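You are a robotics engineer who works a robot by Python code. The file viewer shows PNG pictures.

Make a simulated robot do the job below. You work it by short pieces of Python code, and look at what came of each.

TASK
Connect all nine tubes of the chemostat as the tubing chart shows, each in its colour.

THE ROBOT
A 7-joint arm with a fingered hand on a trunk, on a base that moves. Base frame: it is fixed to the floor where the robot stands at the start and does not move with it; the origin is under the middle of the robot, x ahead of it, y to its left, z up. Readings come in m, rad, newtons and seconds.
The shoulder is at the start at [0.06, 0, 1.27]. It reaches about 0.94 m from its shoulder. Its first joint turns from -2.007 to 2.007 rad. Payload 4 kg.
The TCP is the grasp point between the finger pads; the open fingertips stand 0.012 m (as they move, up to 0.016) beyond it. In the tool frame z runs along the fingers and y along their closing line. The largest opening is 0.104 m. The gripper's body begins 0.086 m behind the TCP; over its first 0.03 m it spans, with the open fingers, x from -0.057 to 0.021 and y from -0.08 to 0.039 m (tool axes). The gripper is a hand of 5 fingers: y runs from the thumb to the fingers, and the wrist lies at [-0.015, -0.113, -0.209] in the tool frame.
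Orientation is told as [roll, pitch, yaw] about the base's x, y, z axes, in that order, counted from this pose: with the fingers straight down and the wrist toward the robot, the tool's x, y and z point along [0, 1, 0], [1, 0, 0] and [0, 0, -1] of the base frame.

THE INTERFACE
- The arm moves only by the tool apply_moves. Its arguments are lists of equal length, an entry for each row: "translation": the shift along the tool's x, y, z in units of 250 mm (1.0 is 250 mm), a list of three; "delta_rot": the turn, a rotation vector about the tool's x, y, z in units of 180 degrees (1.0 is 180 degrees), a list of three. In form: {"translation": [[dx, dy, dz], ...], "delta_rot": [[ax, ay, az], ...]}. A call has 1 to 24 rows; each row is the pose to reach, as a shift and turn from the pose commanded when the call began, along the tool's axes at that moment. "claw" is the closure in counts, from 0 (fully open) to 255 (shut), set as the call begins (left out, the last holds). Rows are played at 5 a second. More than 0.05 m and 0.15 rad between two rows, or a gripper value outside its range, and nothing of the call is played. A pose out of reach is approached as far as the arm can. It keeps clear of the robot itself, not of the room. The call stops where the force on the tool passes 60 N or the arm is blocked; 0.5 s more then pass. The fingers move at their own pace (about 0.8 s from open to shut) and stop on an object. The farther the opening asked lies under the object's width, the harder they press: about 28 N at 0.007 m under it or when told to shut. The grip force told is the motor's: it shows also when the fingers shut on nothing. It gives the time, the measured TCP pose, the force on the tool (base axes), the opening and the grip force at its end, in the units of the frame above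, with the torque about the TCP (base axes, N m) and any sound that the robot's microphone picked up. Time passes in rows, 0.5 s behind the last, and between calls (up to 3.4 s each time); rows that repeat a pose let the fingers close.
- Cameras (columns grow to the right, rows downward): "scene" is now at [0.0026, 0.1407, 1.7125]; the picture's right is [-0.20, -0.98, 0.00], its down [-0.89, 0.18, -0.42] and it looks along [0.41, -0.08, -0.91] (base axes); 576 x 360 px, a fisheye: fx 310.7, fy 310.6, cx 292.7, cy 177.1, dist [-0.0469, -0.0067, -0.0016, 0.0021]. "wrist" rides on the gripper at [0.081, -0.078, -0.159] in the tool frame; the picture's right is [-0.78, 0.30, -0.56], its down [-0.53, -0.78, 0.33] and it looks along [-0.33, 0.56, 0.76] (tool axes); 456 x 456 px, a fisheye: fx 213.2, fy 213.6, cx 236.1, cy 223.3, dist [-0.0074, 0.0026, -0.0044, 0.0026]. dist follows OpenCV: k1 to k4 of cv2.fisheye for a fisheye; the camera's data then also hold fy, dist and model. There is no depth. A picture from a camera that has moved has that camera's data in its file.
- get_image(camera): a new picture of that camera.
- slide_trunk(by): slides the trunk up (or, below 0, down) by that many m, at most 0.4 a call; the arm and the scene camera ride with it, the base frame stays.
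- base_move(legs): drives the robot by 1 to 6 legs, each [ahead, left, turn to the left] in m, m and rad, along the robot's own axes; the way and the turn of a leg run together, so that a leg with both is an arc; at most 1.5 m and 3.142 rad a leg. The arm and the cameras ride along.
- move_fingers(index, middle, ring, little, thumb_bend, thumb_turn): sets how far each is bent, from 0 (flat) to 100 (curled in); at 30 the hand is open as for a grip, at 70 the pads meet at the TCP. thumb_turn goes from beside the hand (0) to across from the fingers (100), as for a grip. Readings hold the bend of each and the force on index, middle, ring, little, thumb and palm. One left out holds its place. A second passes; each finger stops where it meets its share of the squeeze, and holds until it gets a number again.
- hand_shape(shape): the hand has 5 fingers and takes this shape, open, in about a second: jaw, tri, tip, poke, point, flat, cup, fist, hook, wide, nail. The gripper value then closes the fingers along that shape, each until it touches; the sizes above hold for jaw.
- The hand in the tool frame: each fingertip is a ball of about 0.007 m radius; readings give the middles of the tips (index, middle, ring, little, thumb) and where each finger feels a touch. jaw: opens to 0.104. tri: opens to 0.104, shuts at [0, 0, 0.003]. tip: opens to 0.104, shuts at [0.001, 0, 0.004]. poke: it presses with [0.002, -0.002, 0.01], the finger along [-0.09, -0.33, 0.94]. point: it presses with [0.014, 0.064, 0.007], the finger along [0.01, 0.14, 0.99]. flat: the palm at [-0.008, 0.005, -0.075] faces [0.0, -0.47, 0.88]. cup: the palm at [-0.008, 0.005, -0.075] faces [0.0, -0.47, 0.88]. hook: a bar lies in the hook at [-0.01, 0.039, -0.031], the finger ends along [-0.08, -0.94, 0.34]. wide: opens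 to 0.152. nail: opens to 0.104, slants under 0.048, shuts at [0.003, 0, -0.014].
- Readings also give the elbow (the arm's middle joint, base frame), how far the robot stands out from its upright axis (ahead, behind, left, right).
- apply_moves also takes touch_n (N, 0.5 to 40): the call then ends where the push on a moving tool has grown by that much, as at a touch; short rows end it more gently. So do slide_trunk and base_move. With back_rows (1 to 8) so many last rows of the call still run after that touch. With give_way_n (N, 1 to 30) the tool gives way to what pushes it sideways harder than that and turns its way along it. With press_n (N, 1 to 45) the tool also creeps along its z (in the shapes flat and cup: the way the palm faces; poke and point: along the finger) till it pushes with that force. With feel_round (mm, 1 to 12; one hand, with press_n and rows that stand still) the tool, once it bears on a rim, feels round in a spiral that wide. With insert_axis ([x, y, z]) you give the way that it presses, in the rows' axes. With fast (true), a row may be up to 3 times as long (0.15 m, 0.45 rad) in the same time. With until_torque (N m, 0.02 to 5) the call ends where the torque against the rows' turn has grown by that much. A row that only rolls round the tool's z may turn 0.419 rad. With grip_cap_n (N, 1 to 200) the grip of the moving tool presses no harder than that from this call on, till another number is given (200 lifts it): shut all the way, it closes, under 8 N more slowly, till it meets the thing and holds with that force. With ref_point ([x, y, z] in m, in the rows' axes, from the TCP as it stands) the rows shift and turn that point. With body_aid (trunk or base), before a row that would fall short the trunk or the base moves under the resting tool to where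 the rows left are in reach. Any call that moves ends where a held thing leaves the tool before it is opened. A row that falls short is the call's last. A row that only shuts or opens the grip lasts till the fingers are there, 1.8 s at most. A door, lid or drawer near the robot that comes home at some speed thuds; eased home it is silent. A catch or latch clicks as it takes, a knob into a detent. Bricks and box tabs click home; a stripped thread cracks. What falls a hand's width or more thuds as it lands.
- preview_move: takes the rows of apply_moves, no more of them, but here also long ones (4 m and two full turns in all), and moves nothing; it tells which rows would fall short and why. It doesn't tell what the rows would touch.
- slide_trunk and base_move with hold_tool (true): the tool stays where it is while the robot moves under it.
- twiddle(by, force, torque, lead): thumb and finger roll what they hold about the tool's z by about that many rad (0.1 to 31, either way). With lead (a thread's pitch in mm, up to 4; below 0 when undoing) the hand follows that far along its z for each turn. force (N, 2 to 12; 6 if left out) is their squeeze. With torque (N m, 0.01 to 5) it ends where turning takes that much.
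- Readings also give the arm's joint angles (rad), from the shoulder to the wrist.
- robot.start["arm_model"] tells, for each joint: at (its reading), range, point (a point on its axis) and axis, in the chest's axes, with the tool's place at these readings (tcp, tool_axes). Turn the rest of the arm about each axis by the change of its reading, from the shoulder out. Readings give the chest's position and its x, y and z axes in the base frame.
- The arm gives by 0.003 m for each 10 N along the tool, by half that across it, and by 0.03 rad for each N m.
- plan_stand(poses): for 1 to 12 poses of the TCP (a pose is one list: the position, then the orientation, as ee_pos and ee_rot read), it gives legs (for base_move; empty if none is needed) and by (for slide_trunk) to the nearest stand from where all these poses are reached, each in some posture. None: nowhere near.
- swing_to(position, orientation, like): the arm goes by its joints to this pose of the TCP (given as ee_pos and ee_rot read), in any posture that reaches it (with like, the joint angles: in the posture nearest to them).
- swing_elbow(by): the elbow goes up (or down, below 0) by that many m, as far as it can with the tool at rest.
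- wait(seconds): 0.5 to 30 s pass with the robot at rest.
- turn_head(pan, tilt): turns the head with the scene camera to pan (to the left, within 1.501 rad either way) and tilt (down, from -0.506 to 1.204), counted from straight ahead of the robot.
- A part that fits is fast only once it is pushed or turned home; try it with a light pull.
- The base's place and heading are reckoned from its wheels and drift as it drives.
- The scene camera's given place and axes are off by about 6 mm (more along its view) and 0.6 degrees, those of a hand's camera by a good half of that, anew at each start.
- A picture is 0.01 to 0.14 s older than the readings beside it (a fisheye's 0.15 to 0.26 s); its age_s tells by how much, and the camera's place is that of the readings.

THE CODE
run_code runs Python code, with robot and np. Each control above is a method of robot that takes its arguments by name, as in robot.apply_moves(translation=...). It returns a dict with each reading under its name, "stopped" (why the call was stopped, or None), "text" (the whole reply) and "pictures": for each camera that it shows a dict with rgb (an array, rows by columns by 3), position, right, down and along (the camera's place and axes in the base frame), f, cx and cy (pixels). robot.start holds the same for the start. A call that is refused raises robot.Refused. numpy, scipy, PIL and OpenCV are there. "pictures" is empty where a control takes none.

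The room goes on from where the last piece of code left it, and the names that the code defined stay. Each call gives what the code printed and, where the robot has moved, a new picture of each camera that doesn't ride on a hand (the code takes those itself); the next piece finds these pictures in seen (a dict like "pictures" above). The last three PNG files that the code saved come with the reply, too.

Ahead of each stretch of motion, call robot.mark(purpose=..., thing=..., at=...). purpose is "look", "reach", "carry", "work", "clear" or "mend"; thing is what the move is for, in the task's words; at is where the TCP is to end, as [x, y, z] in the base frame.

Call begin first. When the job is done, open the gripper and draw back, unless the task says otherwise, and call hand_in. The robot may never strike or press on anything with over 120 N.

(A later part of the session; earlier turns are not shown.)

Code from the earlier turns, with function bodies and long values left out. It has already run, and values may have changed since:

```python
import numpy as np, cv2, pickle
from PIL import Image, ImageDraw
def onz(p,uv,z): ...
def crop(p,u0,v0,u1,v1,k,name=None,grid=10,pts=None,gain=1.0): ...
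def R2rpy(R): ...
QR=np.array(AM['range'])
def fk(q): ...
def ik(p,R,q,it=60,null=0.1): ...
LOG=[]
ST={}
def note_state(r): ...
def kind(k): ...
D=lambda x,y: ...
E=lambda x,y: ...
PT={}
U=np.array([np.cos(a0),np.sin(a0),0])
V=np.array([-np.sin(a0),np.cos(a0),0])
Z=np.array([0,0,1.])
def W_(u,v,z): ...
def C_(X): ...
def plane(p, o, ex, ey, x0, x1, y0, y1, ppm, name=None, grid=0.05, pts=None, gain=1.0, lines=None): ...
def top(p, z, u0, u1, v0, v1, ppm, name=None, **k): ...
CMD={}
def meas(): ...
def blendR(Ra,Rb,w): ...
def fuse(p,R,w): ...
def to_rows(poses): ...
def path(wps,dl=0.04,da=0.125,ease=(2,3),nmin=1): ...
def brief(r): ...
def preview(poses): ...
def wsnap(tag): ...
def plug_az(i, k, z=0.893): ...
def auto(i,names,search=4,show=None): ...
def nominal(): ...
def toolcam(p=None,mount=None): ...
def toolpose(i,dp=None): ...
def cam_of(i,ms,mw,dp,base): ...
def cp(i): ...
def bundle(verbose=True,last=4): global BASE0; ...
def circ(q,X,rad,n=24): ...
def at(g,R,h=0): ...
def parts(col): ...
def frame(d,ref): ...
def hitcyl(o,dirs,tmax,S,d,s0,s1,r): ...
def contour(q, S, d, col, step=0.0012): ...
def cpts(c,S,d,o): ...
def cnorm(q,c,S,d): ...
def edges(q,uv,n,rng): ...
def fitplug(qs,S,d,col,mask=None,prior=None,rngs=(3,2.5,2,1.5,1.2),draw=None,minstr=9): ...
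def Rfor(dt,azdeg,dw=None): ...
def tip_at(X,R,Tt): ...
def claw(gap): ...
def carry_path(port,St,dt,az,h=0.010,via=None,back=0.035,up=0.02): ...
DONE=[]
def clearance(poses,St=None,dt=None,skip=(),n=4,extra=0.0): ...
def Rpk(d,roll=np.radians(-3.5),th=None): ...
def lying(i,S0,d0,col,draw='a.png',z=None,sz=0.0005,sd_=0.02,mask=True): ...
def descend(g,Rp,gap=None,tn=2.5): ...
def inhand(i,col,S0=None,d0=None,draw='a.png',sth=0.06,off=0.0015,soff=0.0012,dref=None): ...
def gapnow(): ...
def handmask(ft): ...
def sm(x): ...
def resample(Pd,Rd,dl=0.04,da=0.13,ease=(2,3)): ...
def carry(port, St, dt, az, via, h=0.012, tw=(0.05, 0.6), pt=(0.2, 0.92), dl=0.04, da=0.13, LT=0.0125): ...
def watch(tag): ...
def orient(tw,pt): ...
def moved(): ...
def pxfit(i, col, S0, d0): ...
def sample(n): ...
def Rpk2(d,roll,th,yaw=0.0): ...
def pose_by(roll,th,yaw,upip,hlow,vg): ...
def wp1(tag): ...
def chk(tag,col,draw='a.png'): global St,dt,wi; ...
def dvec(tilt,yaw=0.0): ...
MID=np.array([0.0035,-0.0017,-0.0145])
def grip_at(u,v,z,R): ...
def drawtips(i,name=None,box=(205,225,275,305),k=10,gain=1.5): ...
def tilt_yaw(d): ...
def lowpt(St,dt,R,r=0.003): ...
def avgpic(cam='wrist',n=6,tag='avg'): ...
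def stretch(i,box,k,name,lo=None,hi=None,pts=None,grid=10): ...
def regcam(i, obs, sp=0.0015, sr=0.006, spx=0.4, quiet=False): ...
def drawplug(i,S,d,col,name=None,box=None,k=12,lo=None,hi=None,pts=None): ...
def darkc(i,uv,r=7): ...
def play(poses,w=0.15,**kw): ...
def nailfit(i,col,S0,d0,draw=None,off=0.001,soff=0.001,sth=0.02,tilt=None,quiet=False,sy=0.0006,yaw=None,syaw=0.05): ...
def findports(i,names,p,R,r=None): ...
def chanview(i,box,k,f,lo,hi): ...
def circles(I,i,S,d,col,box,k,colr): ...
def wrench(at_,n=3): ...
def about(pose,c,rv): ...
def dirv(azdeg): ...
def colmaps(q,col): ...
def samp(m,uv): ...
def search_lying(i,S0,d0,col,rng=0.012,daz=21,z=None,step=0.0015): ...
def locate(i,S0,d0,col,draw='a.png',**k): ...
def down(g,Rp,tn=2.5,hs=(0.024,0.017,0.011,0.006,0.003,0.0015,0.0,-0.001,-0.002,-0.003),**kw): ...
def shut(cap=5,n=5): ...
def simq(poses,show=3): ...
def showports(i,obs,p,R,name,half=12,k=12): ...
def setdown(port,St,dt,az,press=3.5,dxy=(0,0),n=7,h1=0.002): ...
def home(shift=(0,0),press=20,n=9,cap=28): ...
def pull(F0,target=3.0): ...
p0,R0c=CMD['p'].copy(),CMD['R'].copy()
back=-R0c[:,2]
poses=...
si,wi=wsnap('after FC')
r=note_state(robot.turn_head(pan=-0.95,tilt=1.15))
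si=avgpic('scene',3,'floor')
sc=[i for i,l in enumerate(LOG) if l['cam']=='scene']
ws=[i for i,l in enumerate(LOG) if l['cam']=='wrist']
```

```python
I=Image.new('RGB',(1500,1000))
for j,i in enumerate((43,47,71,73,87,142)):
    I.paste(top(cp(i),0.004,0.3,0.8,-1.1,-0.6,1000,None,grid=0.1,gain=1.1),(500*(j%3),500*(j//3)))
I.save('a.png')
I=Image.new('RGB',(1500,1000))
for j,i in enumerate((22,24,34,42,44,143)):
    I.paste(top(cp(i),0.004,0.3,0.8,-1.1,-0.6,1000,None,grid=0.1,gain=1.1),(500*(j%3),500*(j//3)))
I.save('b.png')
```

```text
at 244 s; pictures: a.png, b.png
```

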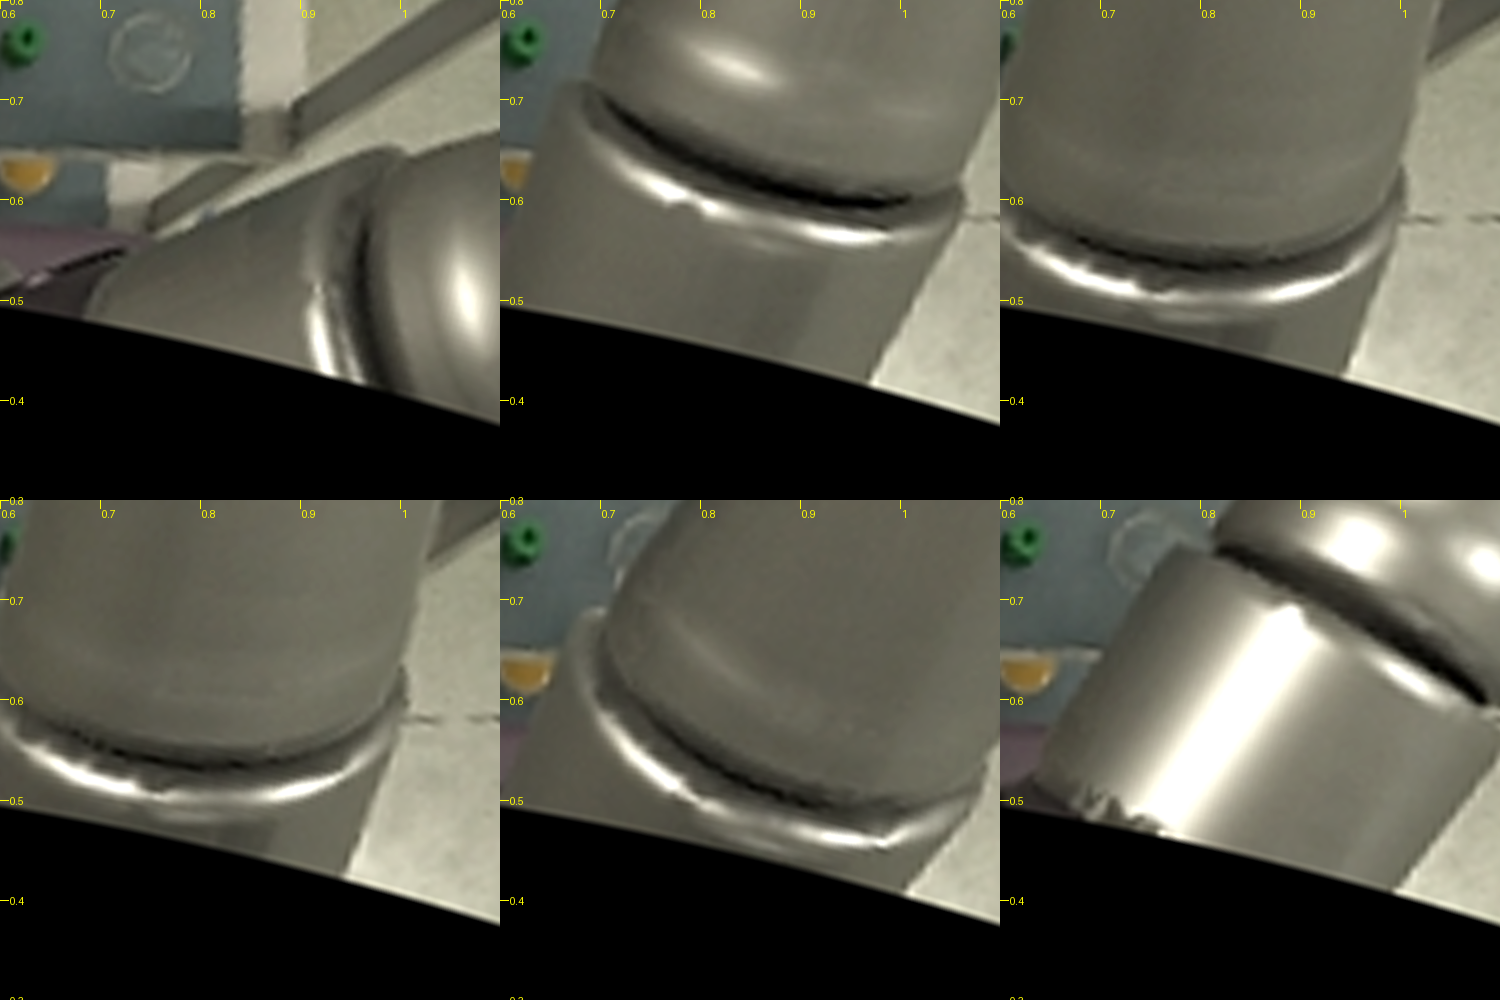

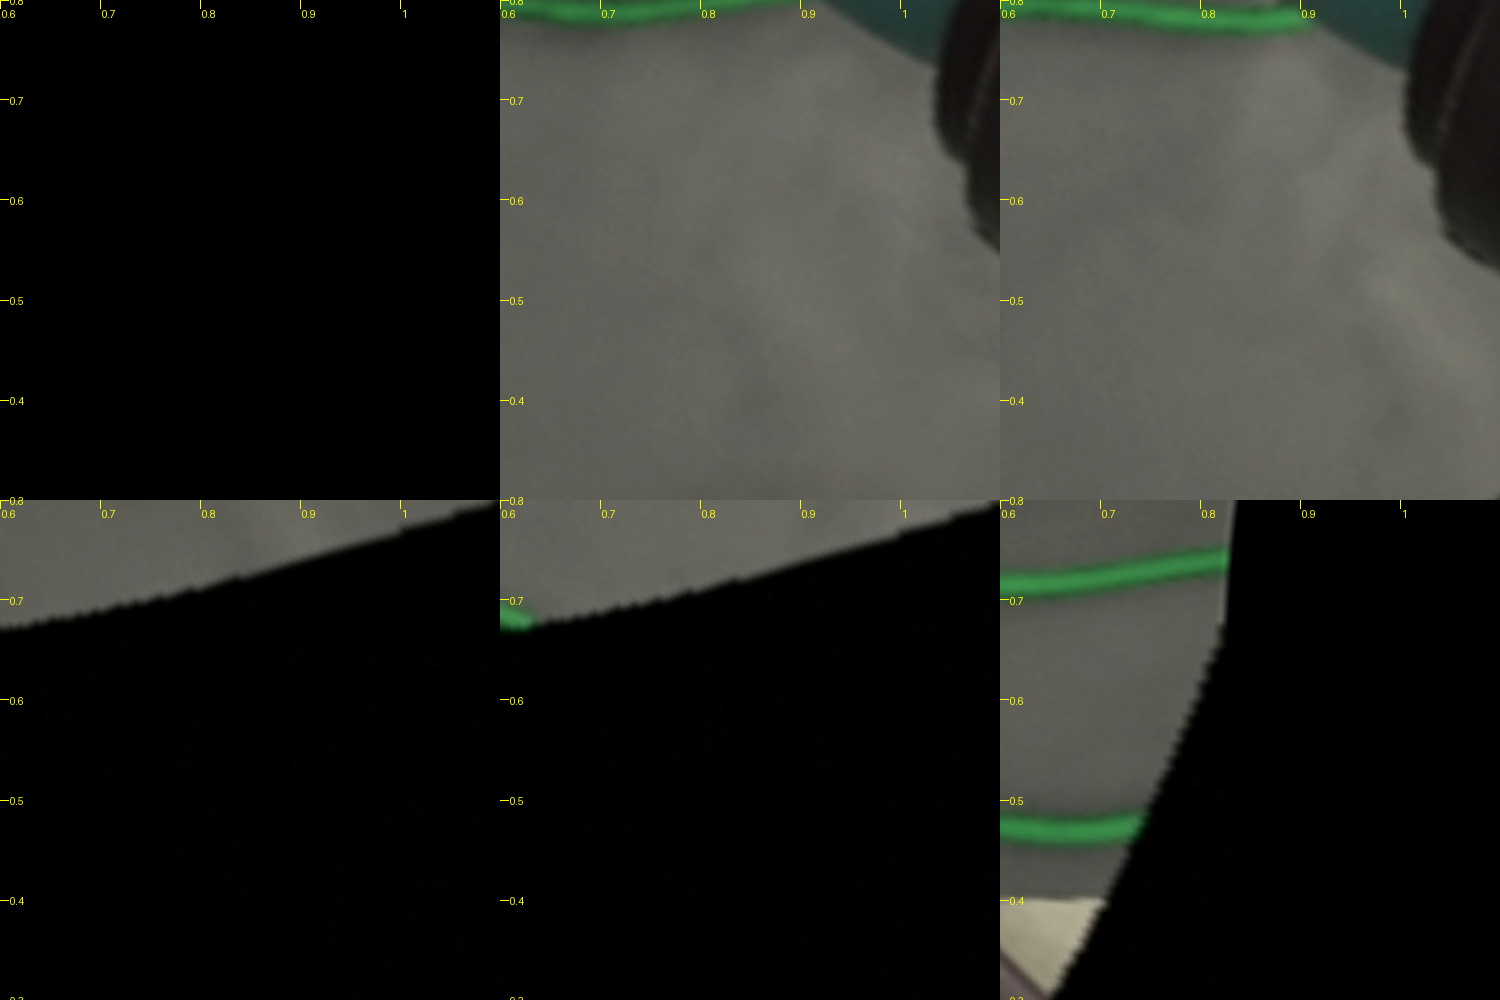

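```python
Rf=Rpk2(dirv(40),0,10)
goal=(W_(0.47,-0.86,0.97),Rf)
poses=path([(W_(0.64,-0.60,1.09),blendR(CMD['R'],Rf,0.5)),goal],dl=0.045,da=0.135)
clearance(poses,n=3); preview(poses); simq(poses)
robot.mark(purpose='mend',thing='blue tube on the floor',at=goal[0].tolist())
r=play(poses)
si=avgpic('scene',3,'floor2'); wi=avgpic('wrist',3,'floor2')
crop(cp(wi),0,0,456,456,2.2,'w.png',grid=50,gain=1.1)
I=Image.new('RGB',(1400,840)); I.paste(top(cp(wi),0.004,0.2,0.8,-1.1,-0.6,1400,None,grid=0.05,gain=1.1),(0,0)); I.paste(top(cp(si),0.004,0.2,0.8,-1.1,-0.6,1400,None,grid=0.05,gain=1.1),(700,0)); I.save('a.png')
```

```text
clearance: ['vB/mdip row0 103mm', 'plug FC/mdip row1 109mm', 'vC/itip row0 118mm']
20 rows; every row is in reach
fingertips at the last pose, as now bent (base frame): [[0.772, -0.635, 0.986], [0.745, -0.639, 1.017], [0.734, -0.653, 1.021], [0.727, -0.664, 1.026], [0.74, -0.619, 0.987]]
0 [ 0.95  0.42  0.63  2.37 -0.63 -0.94 -1.32] e 0.0000 elbow [ 0.34 -0.47  1.45]
3 [ 1.04  0.32  0.65  2.42 -0.47 -0.92 -1.06] e 0.0000 elbow [ 0.32 -0.45  1.46]
6 [ 1.16  0.19  0.63  2.43 -0.43 -0.78 -0.67] e 0.0000 elbow [ 0.29 -0.42  1.47]
9 [ 1.28  0.1   0.54  2.36 -0.61 -0.57 -0.16] e 0.0000 elbow [ 0.27 -0.39  1.48]
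12 [ 1.38  0.18  0.41  2.23 -1.02 -0.4   0.44] e 0.0000 elbow [ 0.27 -0.41  1.47]
15 [ 1.43  0.39  0.25  1.99 -1.68 -0.35  1.25] e 0.0000 elbow [ 0.28 -0.49  1.45]
18 [ 1.28  0.6  -0.09  1.73 -2.02 -0.52  1.78] e 0.0000 elbow [ 0.32 -0.54  1.42]
19 [ 1.25  0.63 -0.15  1.69 -2.02 -0.56  1.82] e 0.0000 elbow [ 0.33 -0.55  1.41]
t 249.7 uvz [ 0.4709 -0.8616  0.9733] F(uvz) [ 0.3 -0.6 -0.2] w 0.021 g 0.2 ff [0.0, 0.0, 0.1, 0.0, 0.1, 0.0] q [ 1.39  0.63  0.04  1.68 -2.19 -0.49  1.93] stop None []
   err mm [ 0.9 -1.6  3.3] mrad [-2.   7.9  4.7]
at 250 s; pictures: scene, w.png, a.png
```

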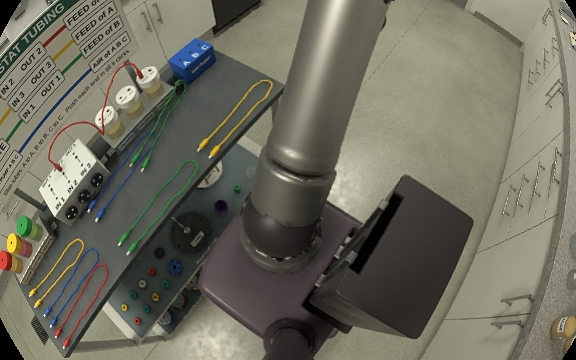

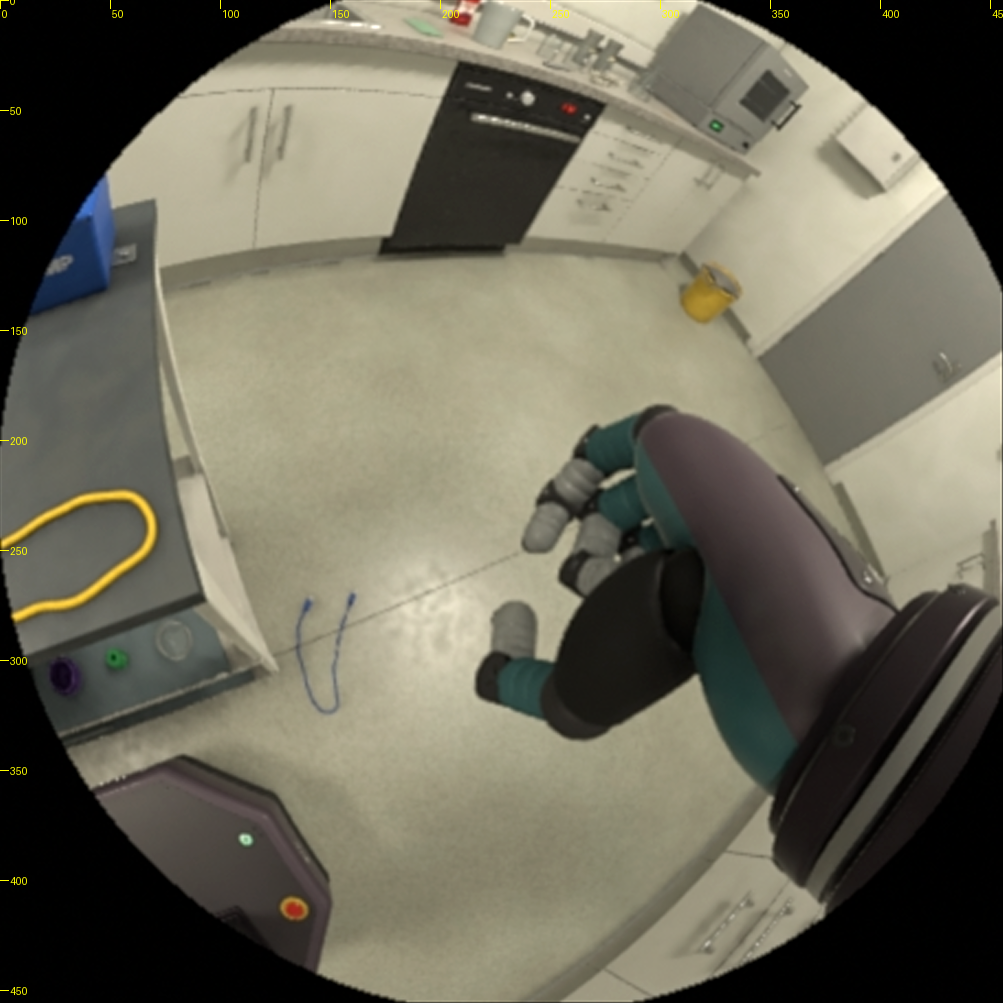

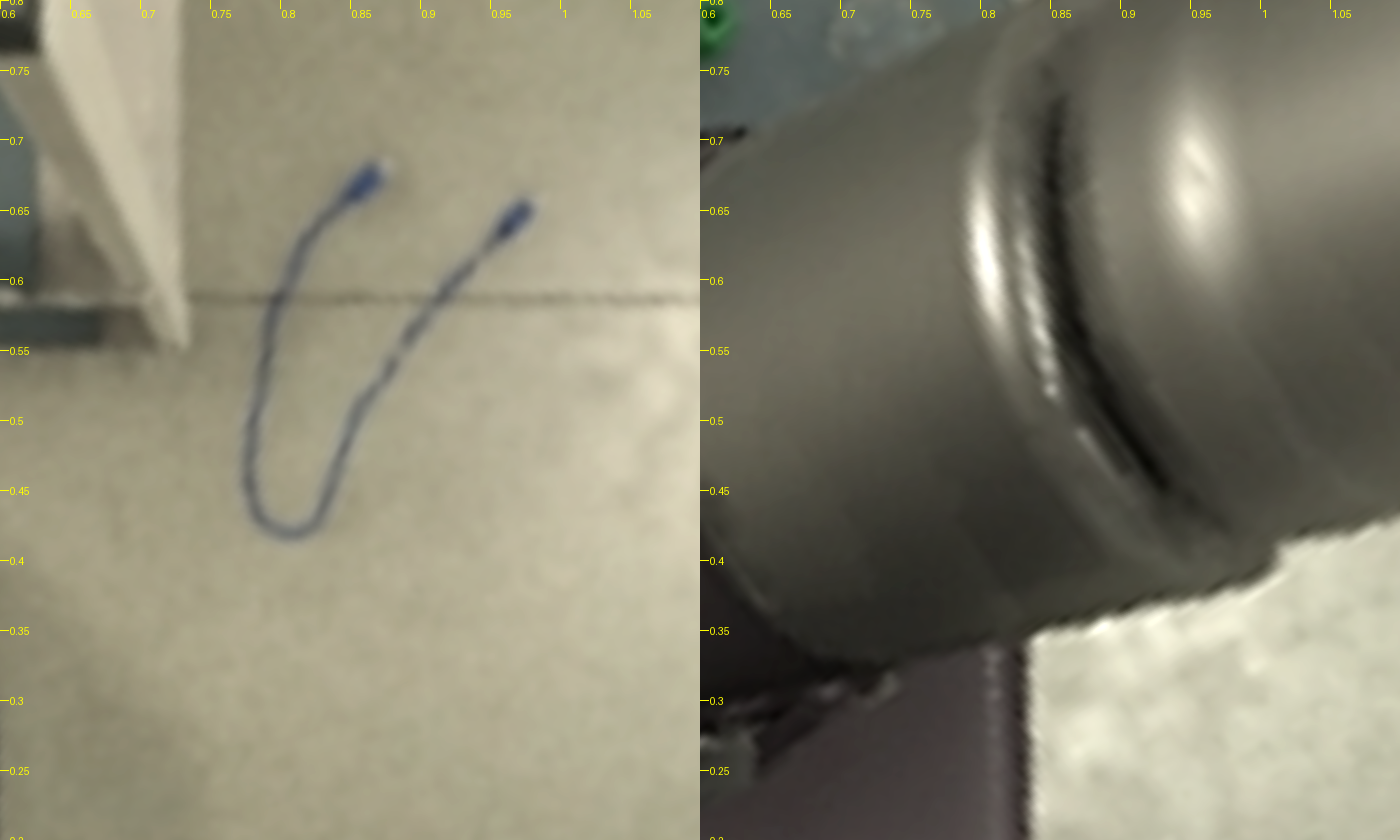

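```python
S=W_(0.653,-0.978,0.0066); d=dirv(-45)
Rp=Rpk2(d,-2,14); g=S-0.016*d; pk=at(g,Rp)
print(robot.plan_stand(poses=[list(pk[0])+list(R2rpy(Rp))]))
Rc=np.array(ST['chest axes']).T
def boxdist(X,b):
    lo=np.array(b[0::2]); hi=np.array(b[1::2]); return np.linalg.norm(np.maximum(np.maximum(lo-X,X-hi),0),axis=-1)
CART=(0.538,0.9,-0.737,0.293,0,0.882)
def armclear(ch,Rc,q):
    P=fk(q)[2]; pts=C_(ch+np.array([P[1]+(P[3]-P[1])*t for t in np.linspace(0,1,6)]+[P[3]+(P[5]-P[3])*t for t in np.linspace(0,1,8)])@Rc.T)
    return boxdist(pts,CART).min()-0.055
rng=np.random.default_rng(0)
for bu,bv,cz in ((0.07,-0.93,0.48),(0.07,-0.85,0.48)):
    ch=W_(bu,bv,cz); seen_=[]
    for k in range(25):
        q0=np.array([0,1.2,0,1.2,0,0,0])+rng.normal(size=7)*[0.3,0.2,0.5,0.2,1.5,0.8,1.5]
        q,e,P=ik(Rc.T@(pk[0]-ch),Rc.T@Rp,np.clip(q0,QR[:,0],QR[:,1]),it=80,null=0.05)
        if e<1e-3 and all(np.abs(q-s).max()>0.5 for s in seen_):
            seen_.append(q); print(bu,bv,np.round(q,2),'elbow',np.round(C_(ch+Rc@P[3]),2),'cart clear %.3f'%armclear(ch,Rc,q))
print(C_(onz(cp(wi),[(300,400),(345,360),(260,440)],0)))
```

```text
{'stopped': None, 'text': 'legs: [[0.0, -0.225, 0.0]]\nby: -0.7', 'legs': [[0.0, -0.225, 0.0]], 'by': -0.7, 'pictures': {}}
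0.07 -0.93 [-0.32  1.64 -0.35  0.89 -0.17  1.13  2.81] elbow [ 0.46 -0.81  0.46] cart clear 0.031
0.07 -0.93 [ 0.21  1.76  0.8   0.89  1.67 -1.53  0.04] elbow [ 0.47 -0.99  0.41] cart clear 0.045
0.07 -0.93 [-0.62  1.92 -1.18  0.89  0.88  1.28  2.4 ] elbow [ 0.39 -0.73  0.36] cart clear -0.008
0.07 -0.93 [-0.07  1.61  0.17  0.89  2.35 -1.25 -0.09] elbow [ 0.48 -0.9   0.47] cart clear 0.045
0.07 -0.93 [-0.57  1.83 -0.98  0.89 -2.51 -1.21 -0.66] elbow [ 0.41 -0.74  0.39] cart clear -0.007
0.07 -0.85 [-0.28  1.67 -0.55  0.94  0.02  1.03  2.62] elbow [ 0.46 -0.75  0.45] cart clear -0.016
0.07 -0.85 [-0.5   1.91 -1.16  0.94 -2.31 -1.17 -0.85] elbow [ 0.42 -0.69  0.36] cart clear -0.038
0.07 -0.85 [-0.04  1.59 -0.07  0.94 -0.61  1.1   2.9 ] elbow [ 0.48 -0.83  0.47] cart clear 0.040
0.07 -0.85 [-0.45  1.84 -1.    0.94  0.63  1.11  2.37] elbow [ 0.43 -0.7   0.39] cart clear -0.035
0.07 -0.85 [ 0.29  1.69  0.61  0.94  1.77 -1.39 -0.05] elbow [ 0.46 -0.94  0.44] cart clear 0.045
0.07 -0.85 [-0.03  1.59 -0.04  0.94  2.5  -1.11 -0.23] elbow [ 0.48 -0.83  0.47] cart clear 0.043
0.07 -0.85 [-0.54  2.18 -1.68  0.94  1.4   1.41  2.17] elbow [ 0.37 -0.7   0.28] cart clear -0.016
[[-0.5368 -1.3329  0.    ]
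 [-0.6148 -1.8551  0.    ]
 [-0.5802 -0.9507  0.    ]]
at 250 s; pictures: scene
```

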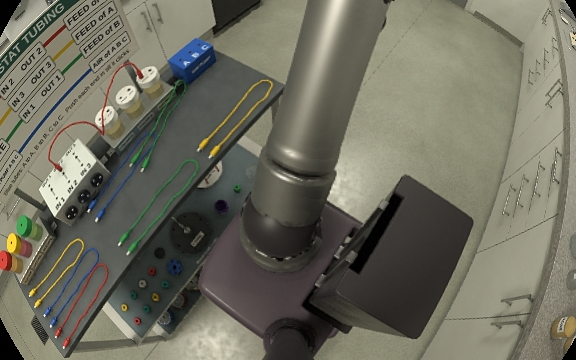

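```python
def simpath(seq,q=None,show=3,null=0.05):
    q=np.array(ST['joint angles']) if q is None else q
    for j,(ch,p,R) in enumerate(seq):
        q,e,P=ik(Rc.T@(p-ch),Rc.T@R,q,it=25,null=null)
        if j%show==0 or j==len(seq)-1 or e>0.002: print(j,np.round(q,2),'e %.4f'%e,'elbow',np.round(C_(ch+Rc@P[3]),2),'cart %.3f'%armclear(ch,Rc,q))
    return q
ch0=np.array(ST['chest position']); c0=C_(ch0); print(c0)
way=[c0[:2],(0.05,-0.62),(0.08,-0.95)]
seq=[]
for a_,b_ in zip(way[:-1],way[1:]):
    for t in np.linspace(0,1,7)[1:]: x=np.array(a_)*(1-t)+np.array(b_)*t; seq.append((W_(x[0],x[1],c0[2]),CMD['p'],CMD['R']))
q1=simpath(seq)
ch1=seq[-1][0]; hi=at(g,Rp,0.72)
poses=path([hi],dl=0.045,da=0.135)
q2=simpath([(ch1,p,R) for p,R in poses],q1,show=2)
q3=simpath([(ch1-0.66*t*Z,hi[0]-0.72*t*Z,Rp) for t in np.linspace(0,1,6)],q2,show=1)
```

```text
[ 0.1995 -0.3577  1.1298]
0 [ 1.34  0.55  0.06  1.83 -2.08 -0.39  1.86] e 0.0000 elbow [ 0.28 -0.58  1.43] cart 0.295
3 [ 1.22  0.39  0.3   2.12 -1.61 -0.08  1.61] e 0.0000 elbow [ 0.21 -0.66  1.45] cart 0.295
6 [-0.05  0.3  -0.61  2.32 -0.59 -0.1   1.07] e 0.0000 elbow [ 0.22 -0.67  1.46] cart 0.295
9 [-1.31  0.48 -1.31  2.45 -0.07  0.06  1.17] e 0.0000 elbow [ 0.17 -0.68  1.44] cart 0.295
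11 [-1.71  0.66 -1.33  2.36  0.09  0.32  1.4 ] e 0.0000 elbow [ 0.11 -0.74  1.41] cart 0.295
0 [-1.66  0.69 -1.29  2.35  0.1   0.32  1.43] e 0.0000 elbow [ 0.12 -0.73  1.4 ] cart 0.284
2 [-1.46  0.86 -1.12  2.24  0.21  0.36  1.56] e 0.0000 elbow [ 0.17 -0.69  1.36] cart 0.231
4 [-1.28  1.05 -1.02  2.07  0.33  0.48  1.71] e 0.0000 elbow [ 0.22 -0.66  1.3 ] cart 0.167
6 [-1.14  1.24 -0.98  1.87  0.43  0.64  1.86] e 0.0000 elbow [ 0.27 -0.65  1.24] cart 0.109
8 [-1.    1.41 -0.97  1.63  0.52  0.84  2.03] e 0.0000 elbow [ 0.32 -0.66  1.19] cart 0.069
10 [-0.84  1.57 -0.99  1.35  0.59  1.06  2.23] e 0.0000 elbow [ 0.37 -0.69  1.13] cart 0.046
12 [-0.72  1.67 -1.01  1.15  0.64  1.2   2.36] e 0.0000 elbow [ 0.4  -0.72  1.1 ] cart 0.043
13 [-0.69  1.69 -1.02  1.1   0.66  1.23  2.39] e 0.0000 elbow [ 0.4  -0.72  1.09] cart 0.043
0 [-0.7   1.7  -1.03  1.1   0.67  1.23  2.39] e 0.0000 elbow [ 0.4  -0.72  1.09] cart 0.043
1 [-0.69  1.72 -1.03  1.08  0.68  1.23  2.4 ] e 0.0000 elbow [ 0.4  -0.73  0.94] cart -0.015
2 [-0.68  1.75 -1.04  1.05  0.7   1.23  2.41] e 0.0000 elbow [ 0.4  -0.73  0.8 ] cart -0.014
3 [-0.67  1.78 -1.04  1.02  0.71  1.23  2.42] e 0.0000 elbow [ 0.4  -0.73  0.66] cart -0.012
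4 [-0.67  1.81 -1.04  0.99  0.72  1.23  2.43] e 0.0000 elbow [ 0.4  -0.74  0.52] cart -0.010
5 [-0.66  1.84 -1.05  0.96  0.73  1.23  2.45] e 0.0000 elbow [ 0.4  -0.74  0.38] cart -0.008
at 250 s; pictures: none, as the robot has not moved
```

```python
def base_to(*targets,**kw):
    x,y,h=ST['robot x, y, heading']; cur=np.array([x,y,0.]); legs=[]
    for u,v in targets:
        t=W_(u,v,0); e=t-cur; legs.append([float(e[0]*np.cos(h)+e[1]*np.sin(h)),float(-e[0]*np.sin(h)+e[1]*np.cos(h)),0.0]); cur=t
    r=note_state(robot.base_move(legs=legs,**kw)); brief(r); x,y,h=ST['robot x, y, heading']; print('base uv',C_(np.array([x,y,0])),h)
    CMD['p'],CMD['R']=meas(); return r
robot.mark(purpose='mend',thing='blue tube on the floor',at=at(g,Rp,0.03)[0].tolist())
r=base_to((0.05,-0.62),(0.085,-0.94))
Rc=np.array(ST['chest axes']).T; ch=np.array(ST['chest position'])
hi=at(g-0.05*V-0.01*U,Rp,0.74)
qB,e,P=ik(Rc.T@(hi[0]-ch),Rc.T@Rp,np.array([0.05,1.6,0.25,0.95,2.3,-1.28,-0.1]),it=60,null=0.0); print(qB,e,C_(ch+Rc@P[3]))
try:
    r=note_state(robot.swing_to(position=hi[0].tolist(),orientation=R2rpy(Rp).tolist(),like=qB.tolist())); brief(r); print(C_(np.array(r['elbow'])))
    CMD['p'],CMD['R']=hi[0].copy(),Rp.copy()
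except robot.Refused as ex: print('refused',ex)
r=note_state(robot.turn_head(pan=-0.1,tilt=1.1))
```

```text
t 253.9 uvz [ 0.3532 -1.4426  0.9721] F(uvz) [ 0.8  0.1 -0.3] w 0.021 g 0.0 ff [0.0, 0.0, 0.0, 0.1, 0.0, 0.0] q [ 1.4   0.63  0.04  1.68 -2.19 -0.49  1.93] stop None []
base uv [ 0.0818 -0.9374  0.    ] 0.386
[ 0.0594  1.3304  0.229   1.245   2.2503 -1.2236 -0.0489] 4.528704078431929e-16 [ 0.4815 -0.954   1.2141]
t 260.9 uvz [ 0.6317 -1.0199  0.7321] F(uvz) [ 0.2 -0.3  0.8] w 0.0209 g 0.1 ff [0.0, 0.0, 0.0, 0.0, 0.0, 0.0] q [ 0.07  1.32  0.24  1.26  2.24 -1.23 -0.04] stop None []
[ 0.4813 -0.9571  1.2141]
at 262 s; pictures: scene
```

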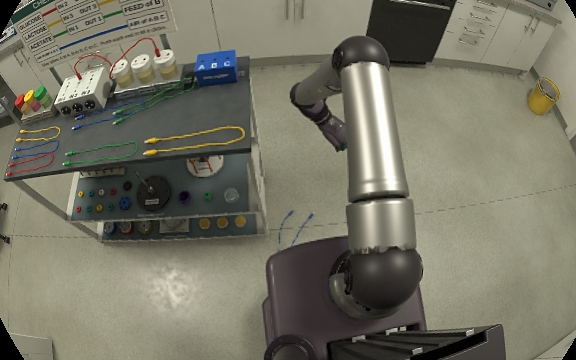

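```python
for by in (-0.36,-0.30):
    r=note_state(robot.slide_trunk(by=by)); brief(r)
    if r['stopped']: break
CMD['p']=CMD['p']-0.66*Z; p,R=meas(); print(C_(p-CMD['p'])); fuse(p,R,0.6)
si,wi=wsnap('floor hover')
crop(cp(wi),0,0,456,456,2.2,'w.png',grid=50,gain=1.1)
top(cp(wi),0.0066,0.55,0.75,-1.06,-0.8,4000,'a.png',grid=0.02)
```

```text
t 267.3 uvz [ 0.6317 -1.0187  0.372 ] F(uvz) [ 0.   0.9 -0.2] w 0.0209 g 0.1 ff [0.1, 0.0, 0.0, 0.1, 0.1, 0.0] q [ 0.07  1.32  0.24  1.26  2.23 -1.23 -0.04] stop None []
t 271.4 uvz [ 0.6296 -1.0191  0.0732] F(uvz) [ 1.2 -0.4 -0.6] w 0.0209 g 0.0 ff [0.1, 0.0, 0.0, 0.0, 0.0, 0.0] q [ 0.07  1.33  0.24  1.25  2.23 -1.23 -0.04] stop None []
[-0.0019 -0.0007  0.0012]
at 271 s; pictures: scene, w.png, a.png
```

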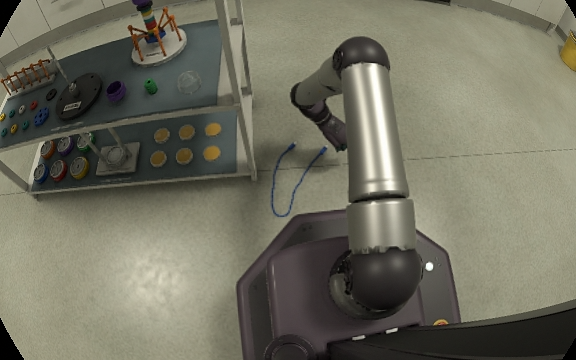

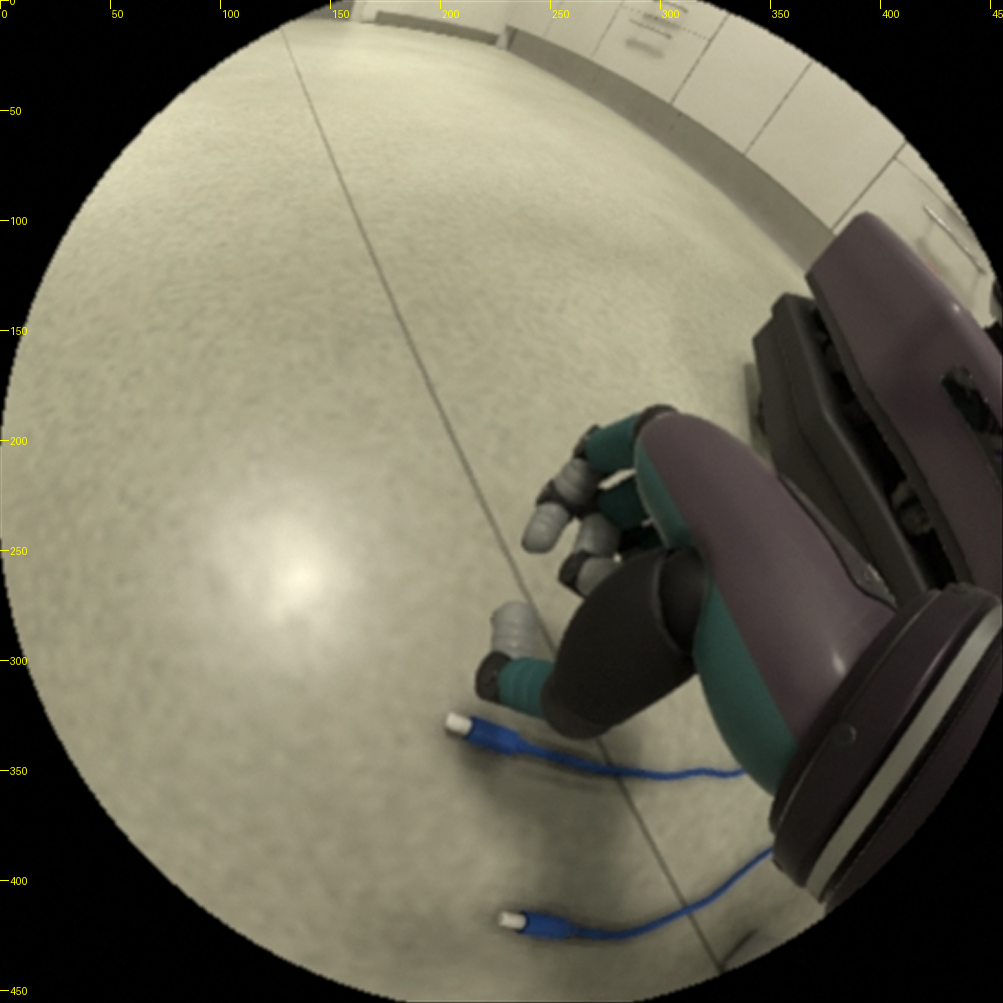

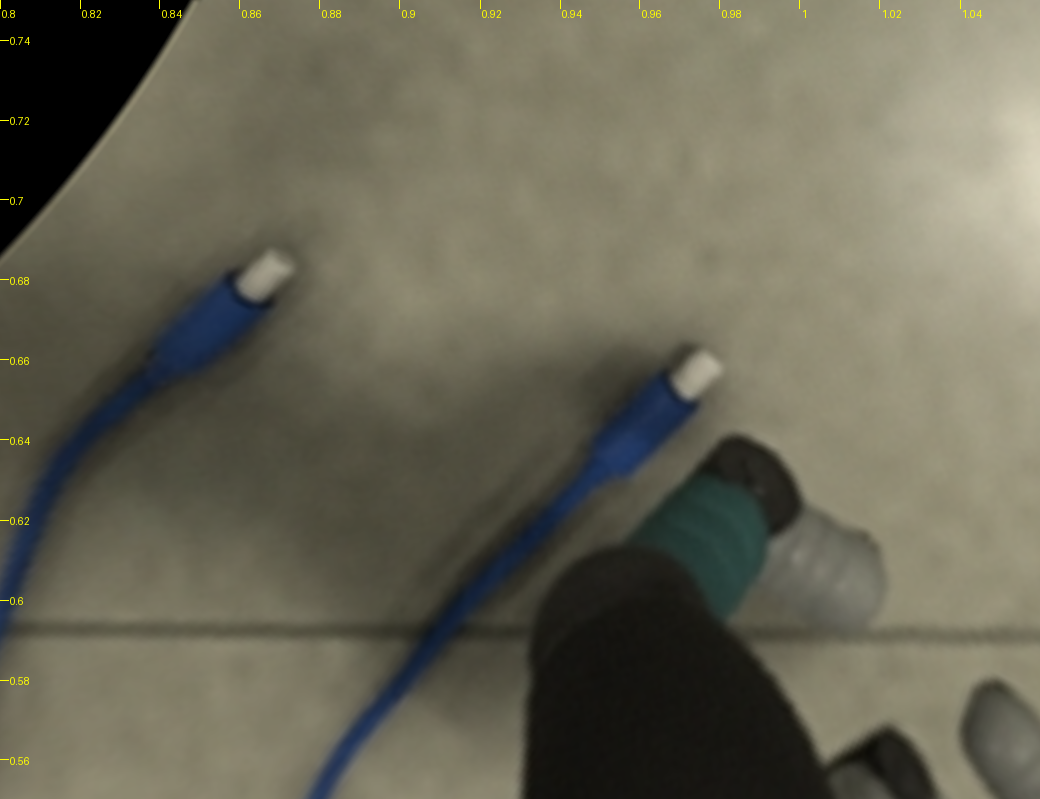

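```python
S,d=locate(wi,W_(0.652,-0.970,0.0066),dirv(-45),'b',z=0.0066,draw=None,rng=0.006,daz=9)
Rp=Rpk2(d,-2,14); g=S-0.015*d; g[2]=0.0072
hov=at(g,Rp,0.024)
poses=path([at(g-0.008*V,Rp,0.04),hov],dl=0.022,ease=(1,2)); preview(poses)
robot.mark(purpose='reach',thing='end of the blue tube on the floor',at=at(g,Rp)[0].tolist())
r=play(poses); print(C_(np.array(r['elbow'])))
wi=wp1('hover b3'); S,d=locate(wi,S,d,'b',z=0.0066,rng=0.006,daz=9)
p,R=toolpose(wi)[:2]; print(C_(p-CMD['p'])*1000)
```

```text
search score 1.48
lying S [ 0.6528 -0.9701  0.0064] az -45.9 el -0.5 cost 0.37
6 rows; every row is in reach
fingertips at the last pose, as now bent (base frame): [[0.945, -0.671, 0.031], [0.937, -0.642, 0.061], [0.922, -0.632, 0.063], [0.911, -0.626, 0.067], [0.959, -0.637, 0.03]]
t 273.2 uvz [ 0.6442 -0.9606  0.0169] F(uvz) [ 0.7  0.6 -0.3] w 0.0209 g 0.1 ff [0.1, 0.1, 0.1, 0.0, 0.0, 0.0] q [-0.03  1.51  0.28  1.03  2.26 -1.29 -0.01] stop None []
   err mm [2.  0.5 0.3] mrad [2.6 3.6 5.6]
[ 0.491  -0.922   0.4922]
search score 1.14
lying S [ 0.6524 -0.9698  0.0062] az -47.0 el -1.5 cost 0.27
[0.7173 0.7245 0.1825]
at 273 s; pictures: scene, a.png
```

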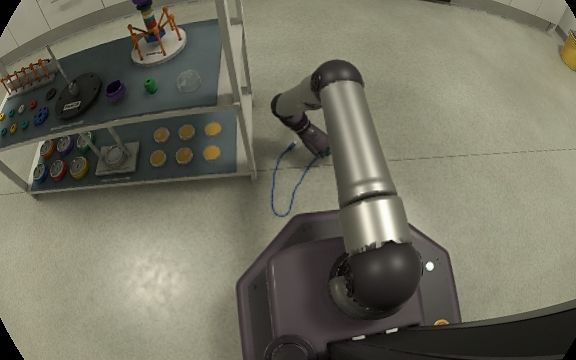

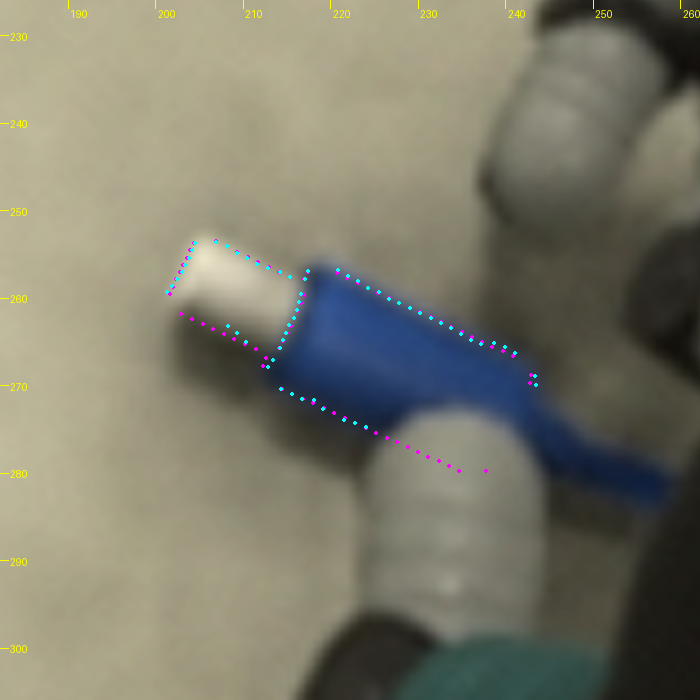

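```python
fuse(p,R,0.5)
Rp=Rpk2(d,-2,14); g=S-0.015*d; g[2]=0.0068
r=down(g,Rp,hs=(0.017,0.011,0.006,0.003,0.0015,0.0,-0.001,-0.002,-0.003,-0.004,-0.005))
wi=wp1('b3 down'); S,d=locate(wi,S,d,'b',z=0.0066,rng=0.0045,daz=6,draw='a.png')
p,R=toolpose(wi)[:2]; Sd,dd=(S-p)@R,d@R; print('in tool S',Sd,tilt_yaw(dd))
if r['stopped']:
    r=shut(5)
    wi=wp1('b3 shut'); St,dt=nailfit(wi,'b',MID+0.014*dvec(14,-2)+[0,0,0.001],dvec(14,-2),sth=0.02,draw='b.png')
```

```text
t 275.3 uvz [ 0.642  -0.9592 -0.0061] F(uvz) [ 0.1 -0.2  0.6] w 0.0209 g 0.1 ff [0.1, 0.0, 0.0, 0.1, 0.3, 0.0] q [-0.03  1.58  0.29  0.96  2.26 -1.3   0.  ] stop stopped in row 7: the force on the tool changed by as much as was asked; the commanded pose now lies on the row's line, as far along as the tool got ["stopped in row 7: the force on the tool changed by as much as was asked; the commanded pose now lies on the row's line, as far along as the tool got"]
pinch centre off goal mm [0.1 1.3 1.7] None
search score 1.39
lying S [ 0.6519 -0.9702  0.0061] az -46.4 el -1.1 cost 0.29
in tool S [ 0.0178 -0.0005 -0.0089] (np.float64(14.934289888654224), np.float64(-0.7692968154013157))
t 277.6 uvz [ 0.6416 -0.959  -0.0079] F(uvz) [-1.2  1.1  3.9] w 0.009 g 4.9 ff [5.5, 0.1, 0.0, 0.0, 8.2, 0.0] q [-0.03  1.58  0.29  0.96  2.26 -1.3   0.  ] stop None ['mean force: [-0.11, 0.95, 3.43]', 'touch: [[0.0025, 0.0065, -0.014], -, -, -, [0.0007, -0.0105, -0.0122]]']
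[0.0029, 0.0116, -0.0144] [0.0024, -0.0133, -0.0164] [[0.0025, 0.0065, -0.014], None, None, None, [0.0007, -0.0105, -0.0122]]
S [ 0.0183 -0.0025 -0.0084] d [ 0.9573 -0.0585  0.2831] tilt 16.5 yaw -3.4 out 17.1 mm off 2.4 y -0.5 gap 25.0 line 4.6 shear 1.1 cost 0.53
at 278 s; pictures: scene, a.png, b.png
```

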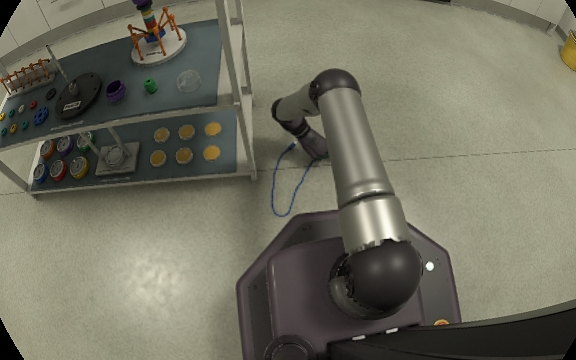

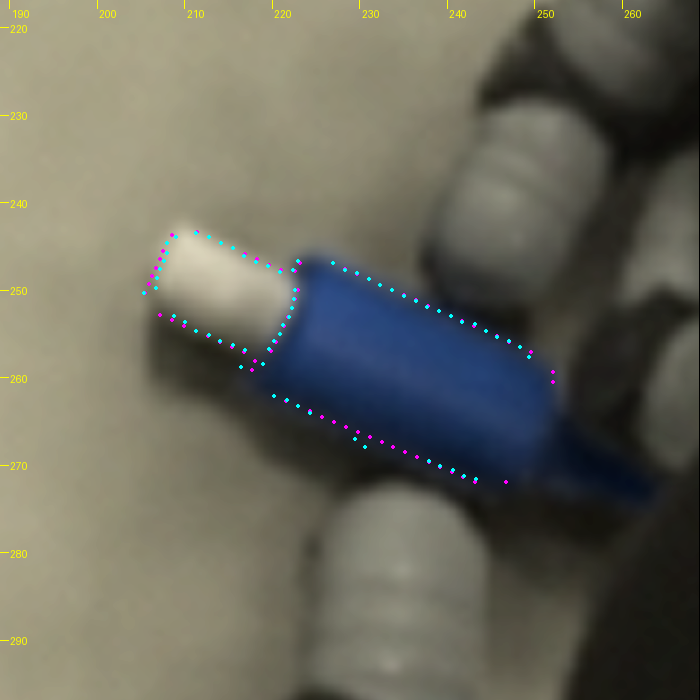

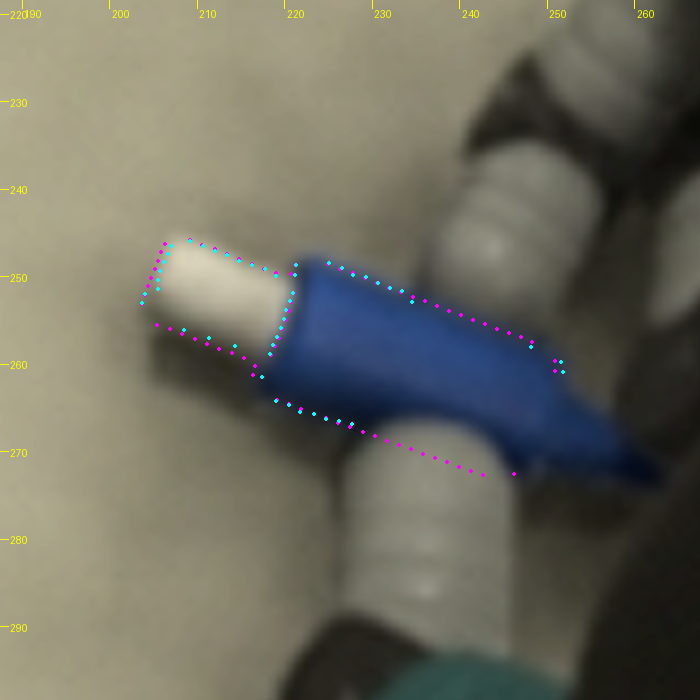

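```python
p0,R0c=CMD['p'].copy(),CMD['R'].copy()
robot.mark(purpose='carry',thing='blue tube from the floor to AIR of C',at=(PT['AC']+0.06*Z).tolist())
poses=[(p0+h*Z-k*U-m*V,R0c) for h,k,m in ((0.004,0,0),(0.011,0.001,0),(0.019,0.003,0),(0.03,0.007,0.002),(0.048,0.014,0.005),(0.075,0.027,0.012),(0.105,0.042,0.02),(0.13,0.054,0.027),(0.145,0.06,0.03))]
r=play(poses,claw=255,grip_cap_n=13); print(C_(np.array(r['elbow'])))
wi=wp1('b3 lifted')
def nfit(i,col,S0,d0,**k):
    a=dict(off=0.0003,soff=0.0005,sy=0.002,sth=0.02); a.update(k); return nailfit(i,col,S0,d0,**a)
St,dt=nfit(wi,'b',St,dt,tilt=15,draw='a.png')
if r['stopped'] is None and min(r['finger forces'][0],r['finger forces'][4])>5:
    for by in (0.4,0.36):
        r=note_state(robot.slide_trunk(by=by)); brief(r); CMD['p']=CMD['p']+by*Z
        if r['stopped']: break
    wi=wp1('b3 up'); St,dt=nfit(wi,'b',St,dt,tilt=15,draw='b.png')
```

```text
t 280.3 uvz [ 0.582  -0.9912  0.1372] F(uvz) [ 0.1 -0.3 -0.6] w 0.0072 g 13.2 ff [11.6, 0.0, 0.0, 0.1, 11.6, 0.0] q [ 0.08  1.12  0.31  1.52  2.27 -1.25  0.07] stop None ['touch: [[0.0036, 0.0049, -0.0149], -, -, -, [0.0029, -0.0081, -0.0139]]']
   err mm [ 0.  -0.6  1.3] mrad [ 1.4  3.1 -2.3]
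[ 0.4555 -0.9552  0.6237]
S [ 0.0186 -0.0035 -0.0094] d [ 0.9603 -0.0402  0.276 ] tilt 16.0 yaw -2.3 out 15.4 mm off 0.4 y -1.3 gap 22.1 line 2.6 shear 3.6 cost 0.23
t 285.8 uvz [ 0.5833 -0.9904  0.5373] F(uvz) [ 0.2  0.1 -1. ] w 0.0072 g 13.3 ff [11.5, 0.1, 0.0, 0.0, 11.3, 0.1] q [ 0.08  1.12  0.3   1.51  2.27 -1.25  0.07] stop None ['touch: [[0.0034, 0.0056, -0.0153], -, -, -, [0.0031, -0.0084, -0.0146]]']
t 291.1 uvz [ 0.5837 -0.9898  0.8956] F(uvz) [ 0.2 -0.8  0.1] w 0.0071 g 13.0 ff [11.5, 0.1, 0.1, 0.1, 11.5, 0.0] q [ 0.08  1.12  0.3   1.51  2.27 -1.25  0.08] stop None ['touch: [[0.0022, 0.0044, -0.0148], -, -, -, [0.0028, -0.0086, -0.0148]]']
S [ 0.0187 -0.0026 -0.0101] d [0.97   0.0039 0.2431] tilt 14.1 yaw 0.2 out 15.2 mm off 0.3 y -1.0 gap 22.1 line 2.6 shear 3.6 cost 0.30
at 292 s; pictures: scene, a.png, b.png
```

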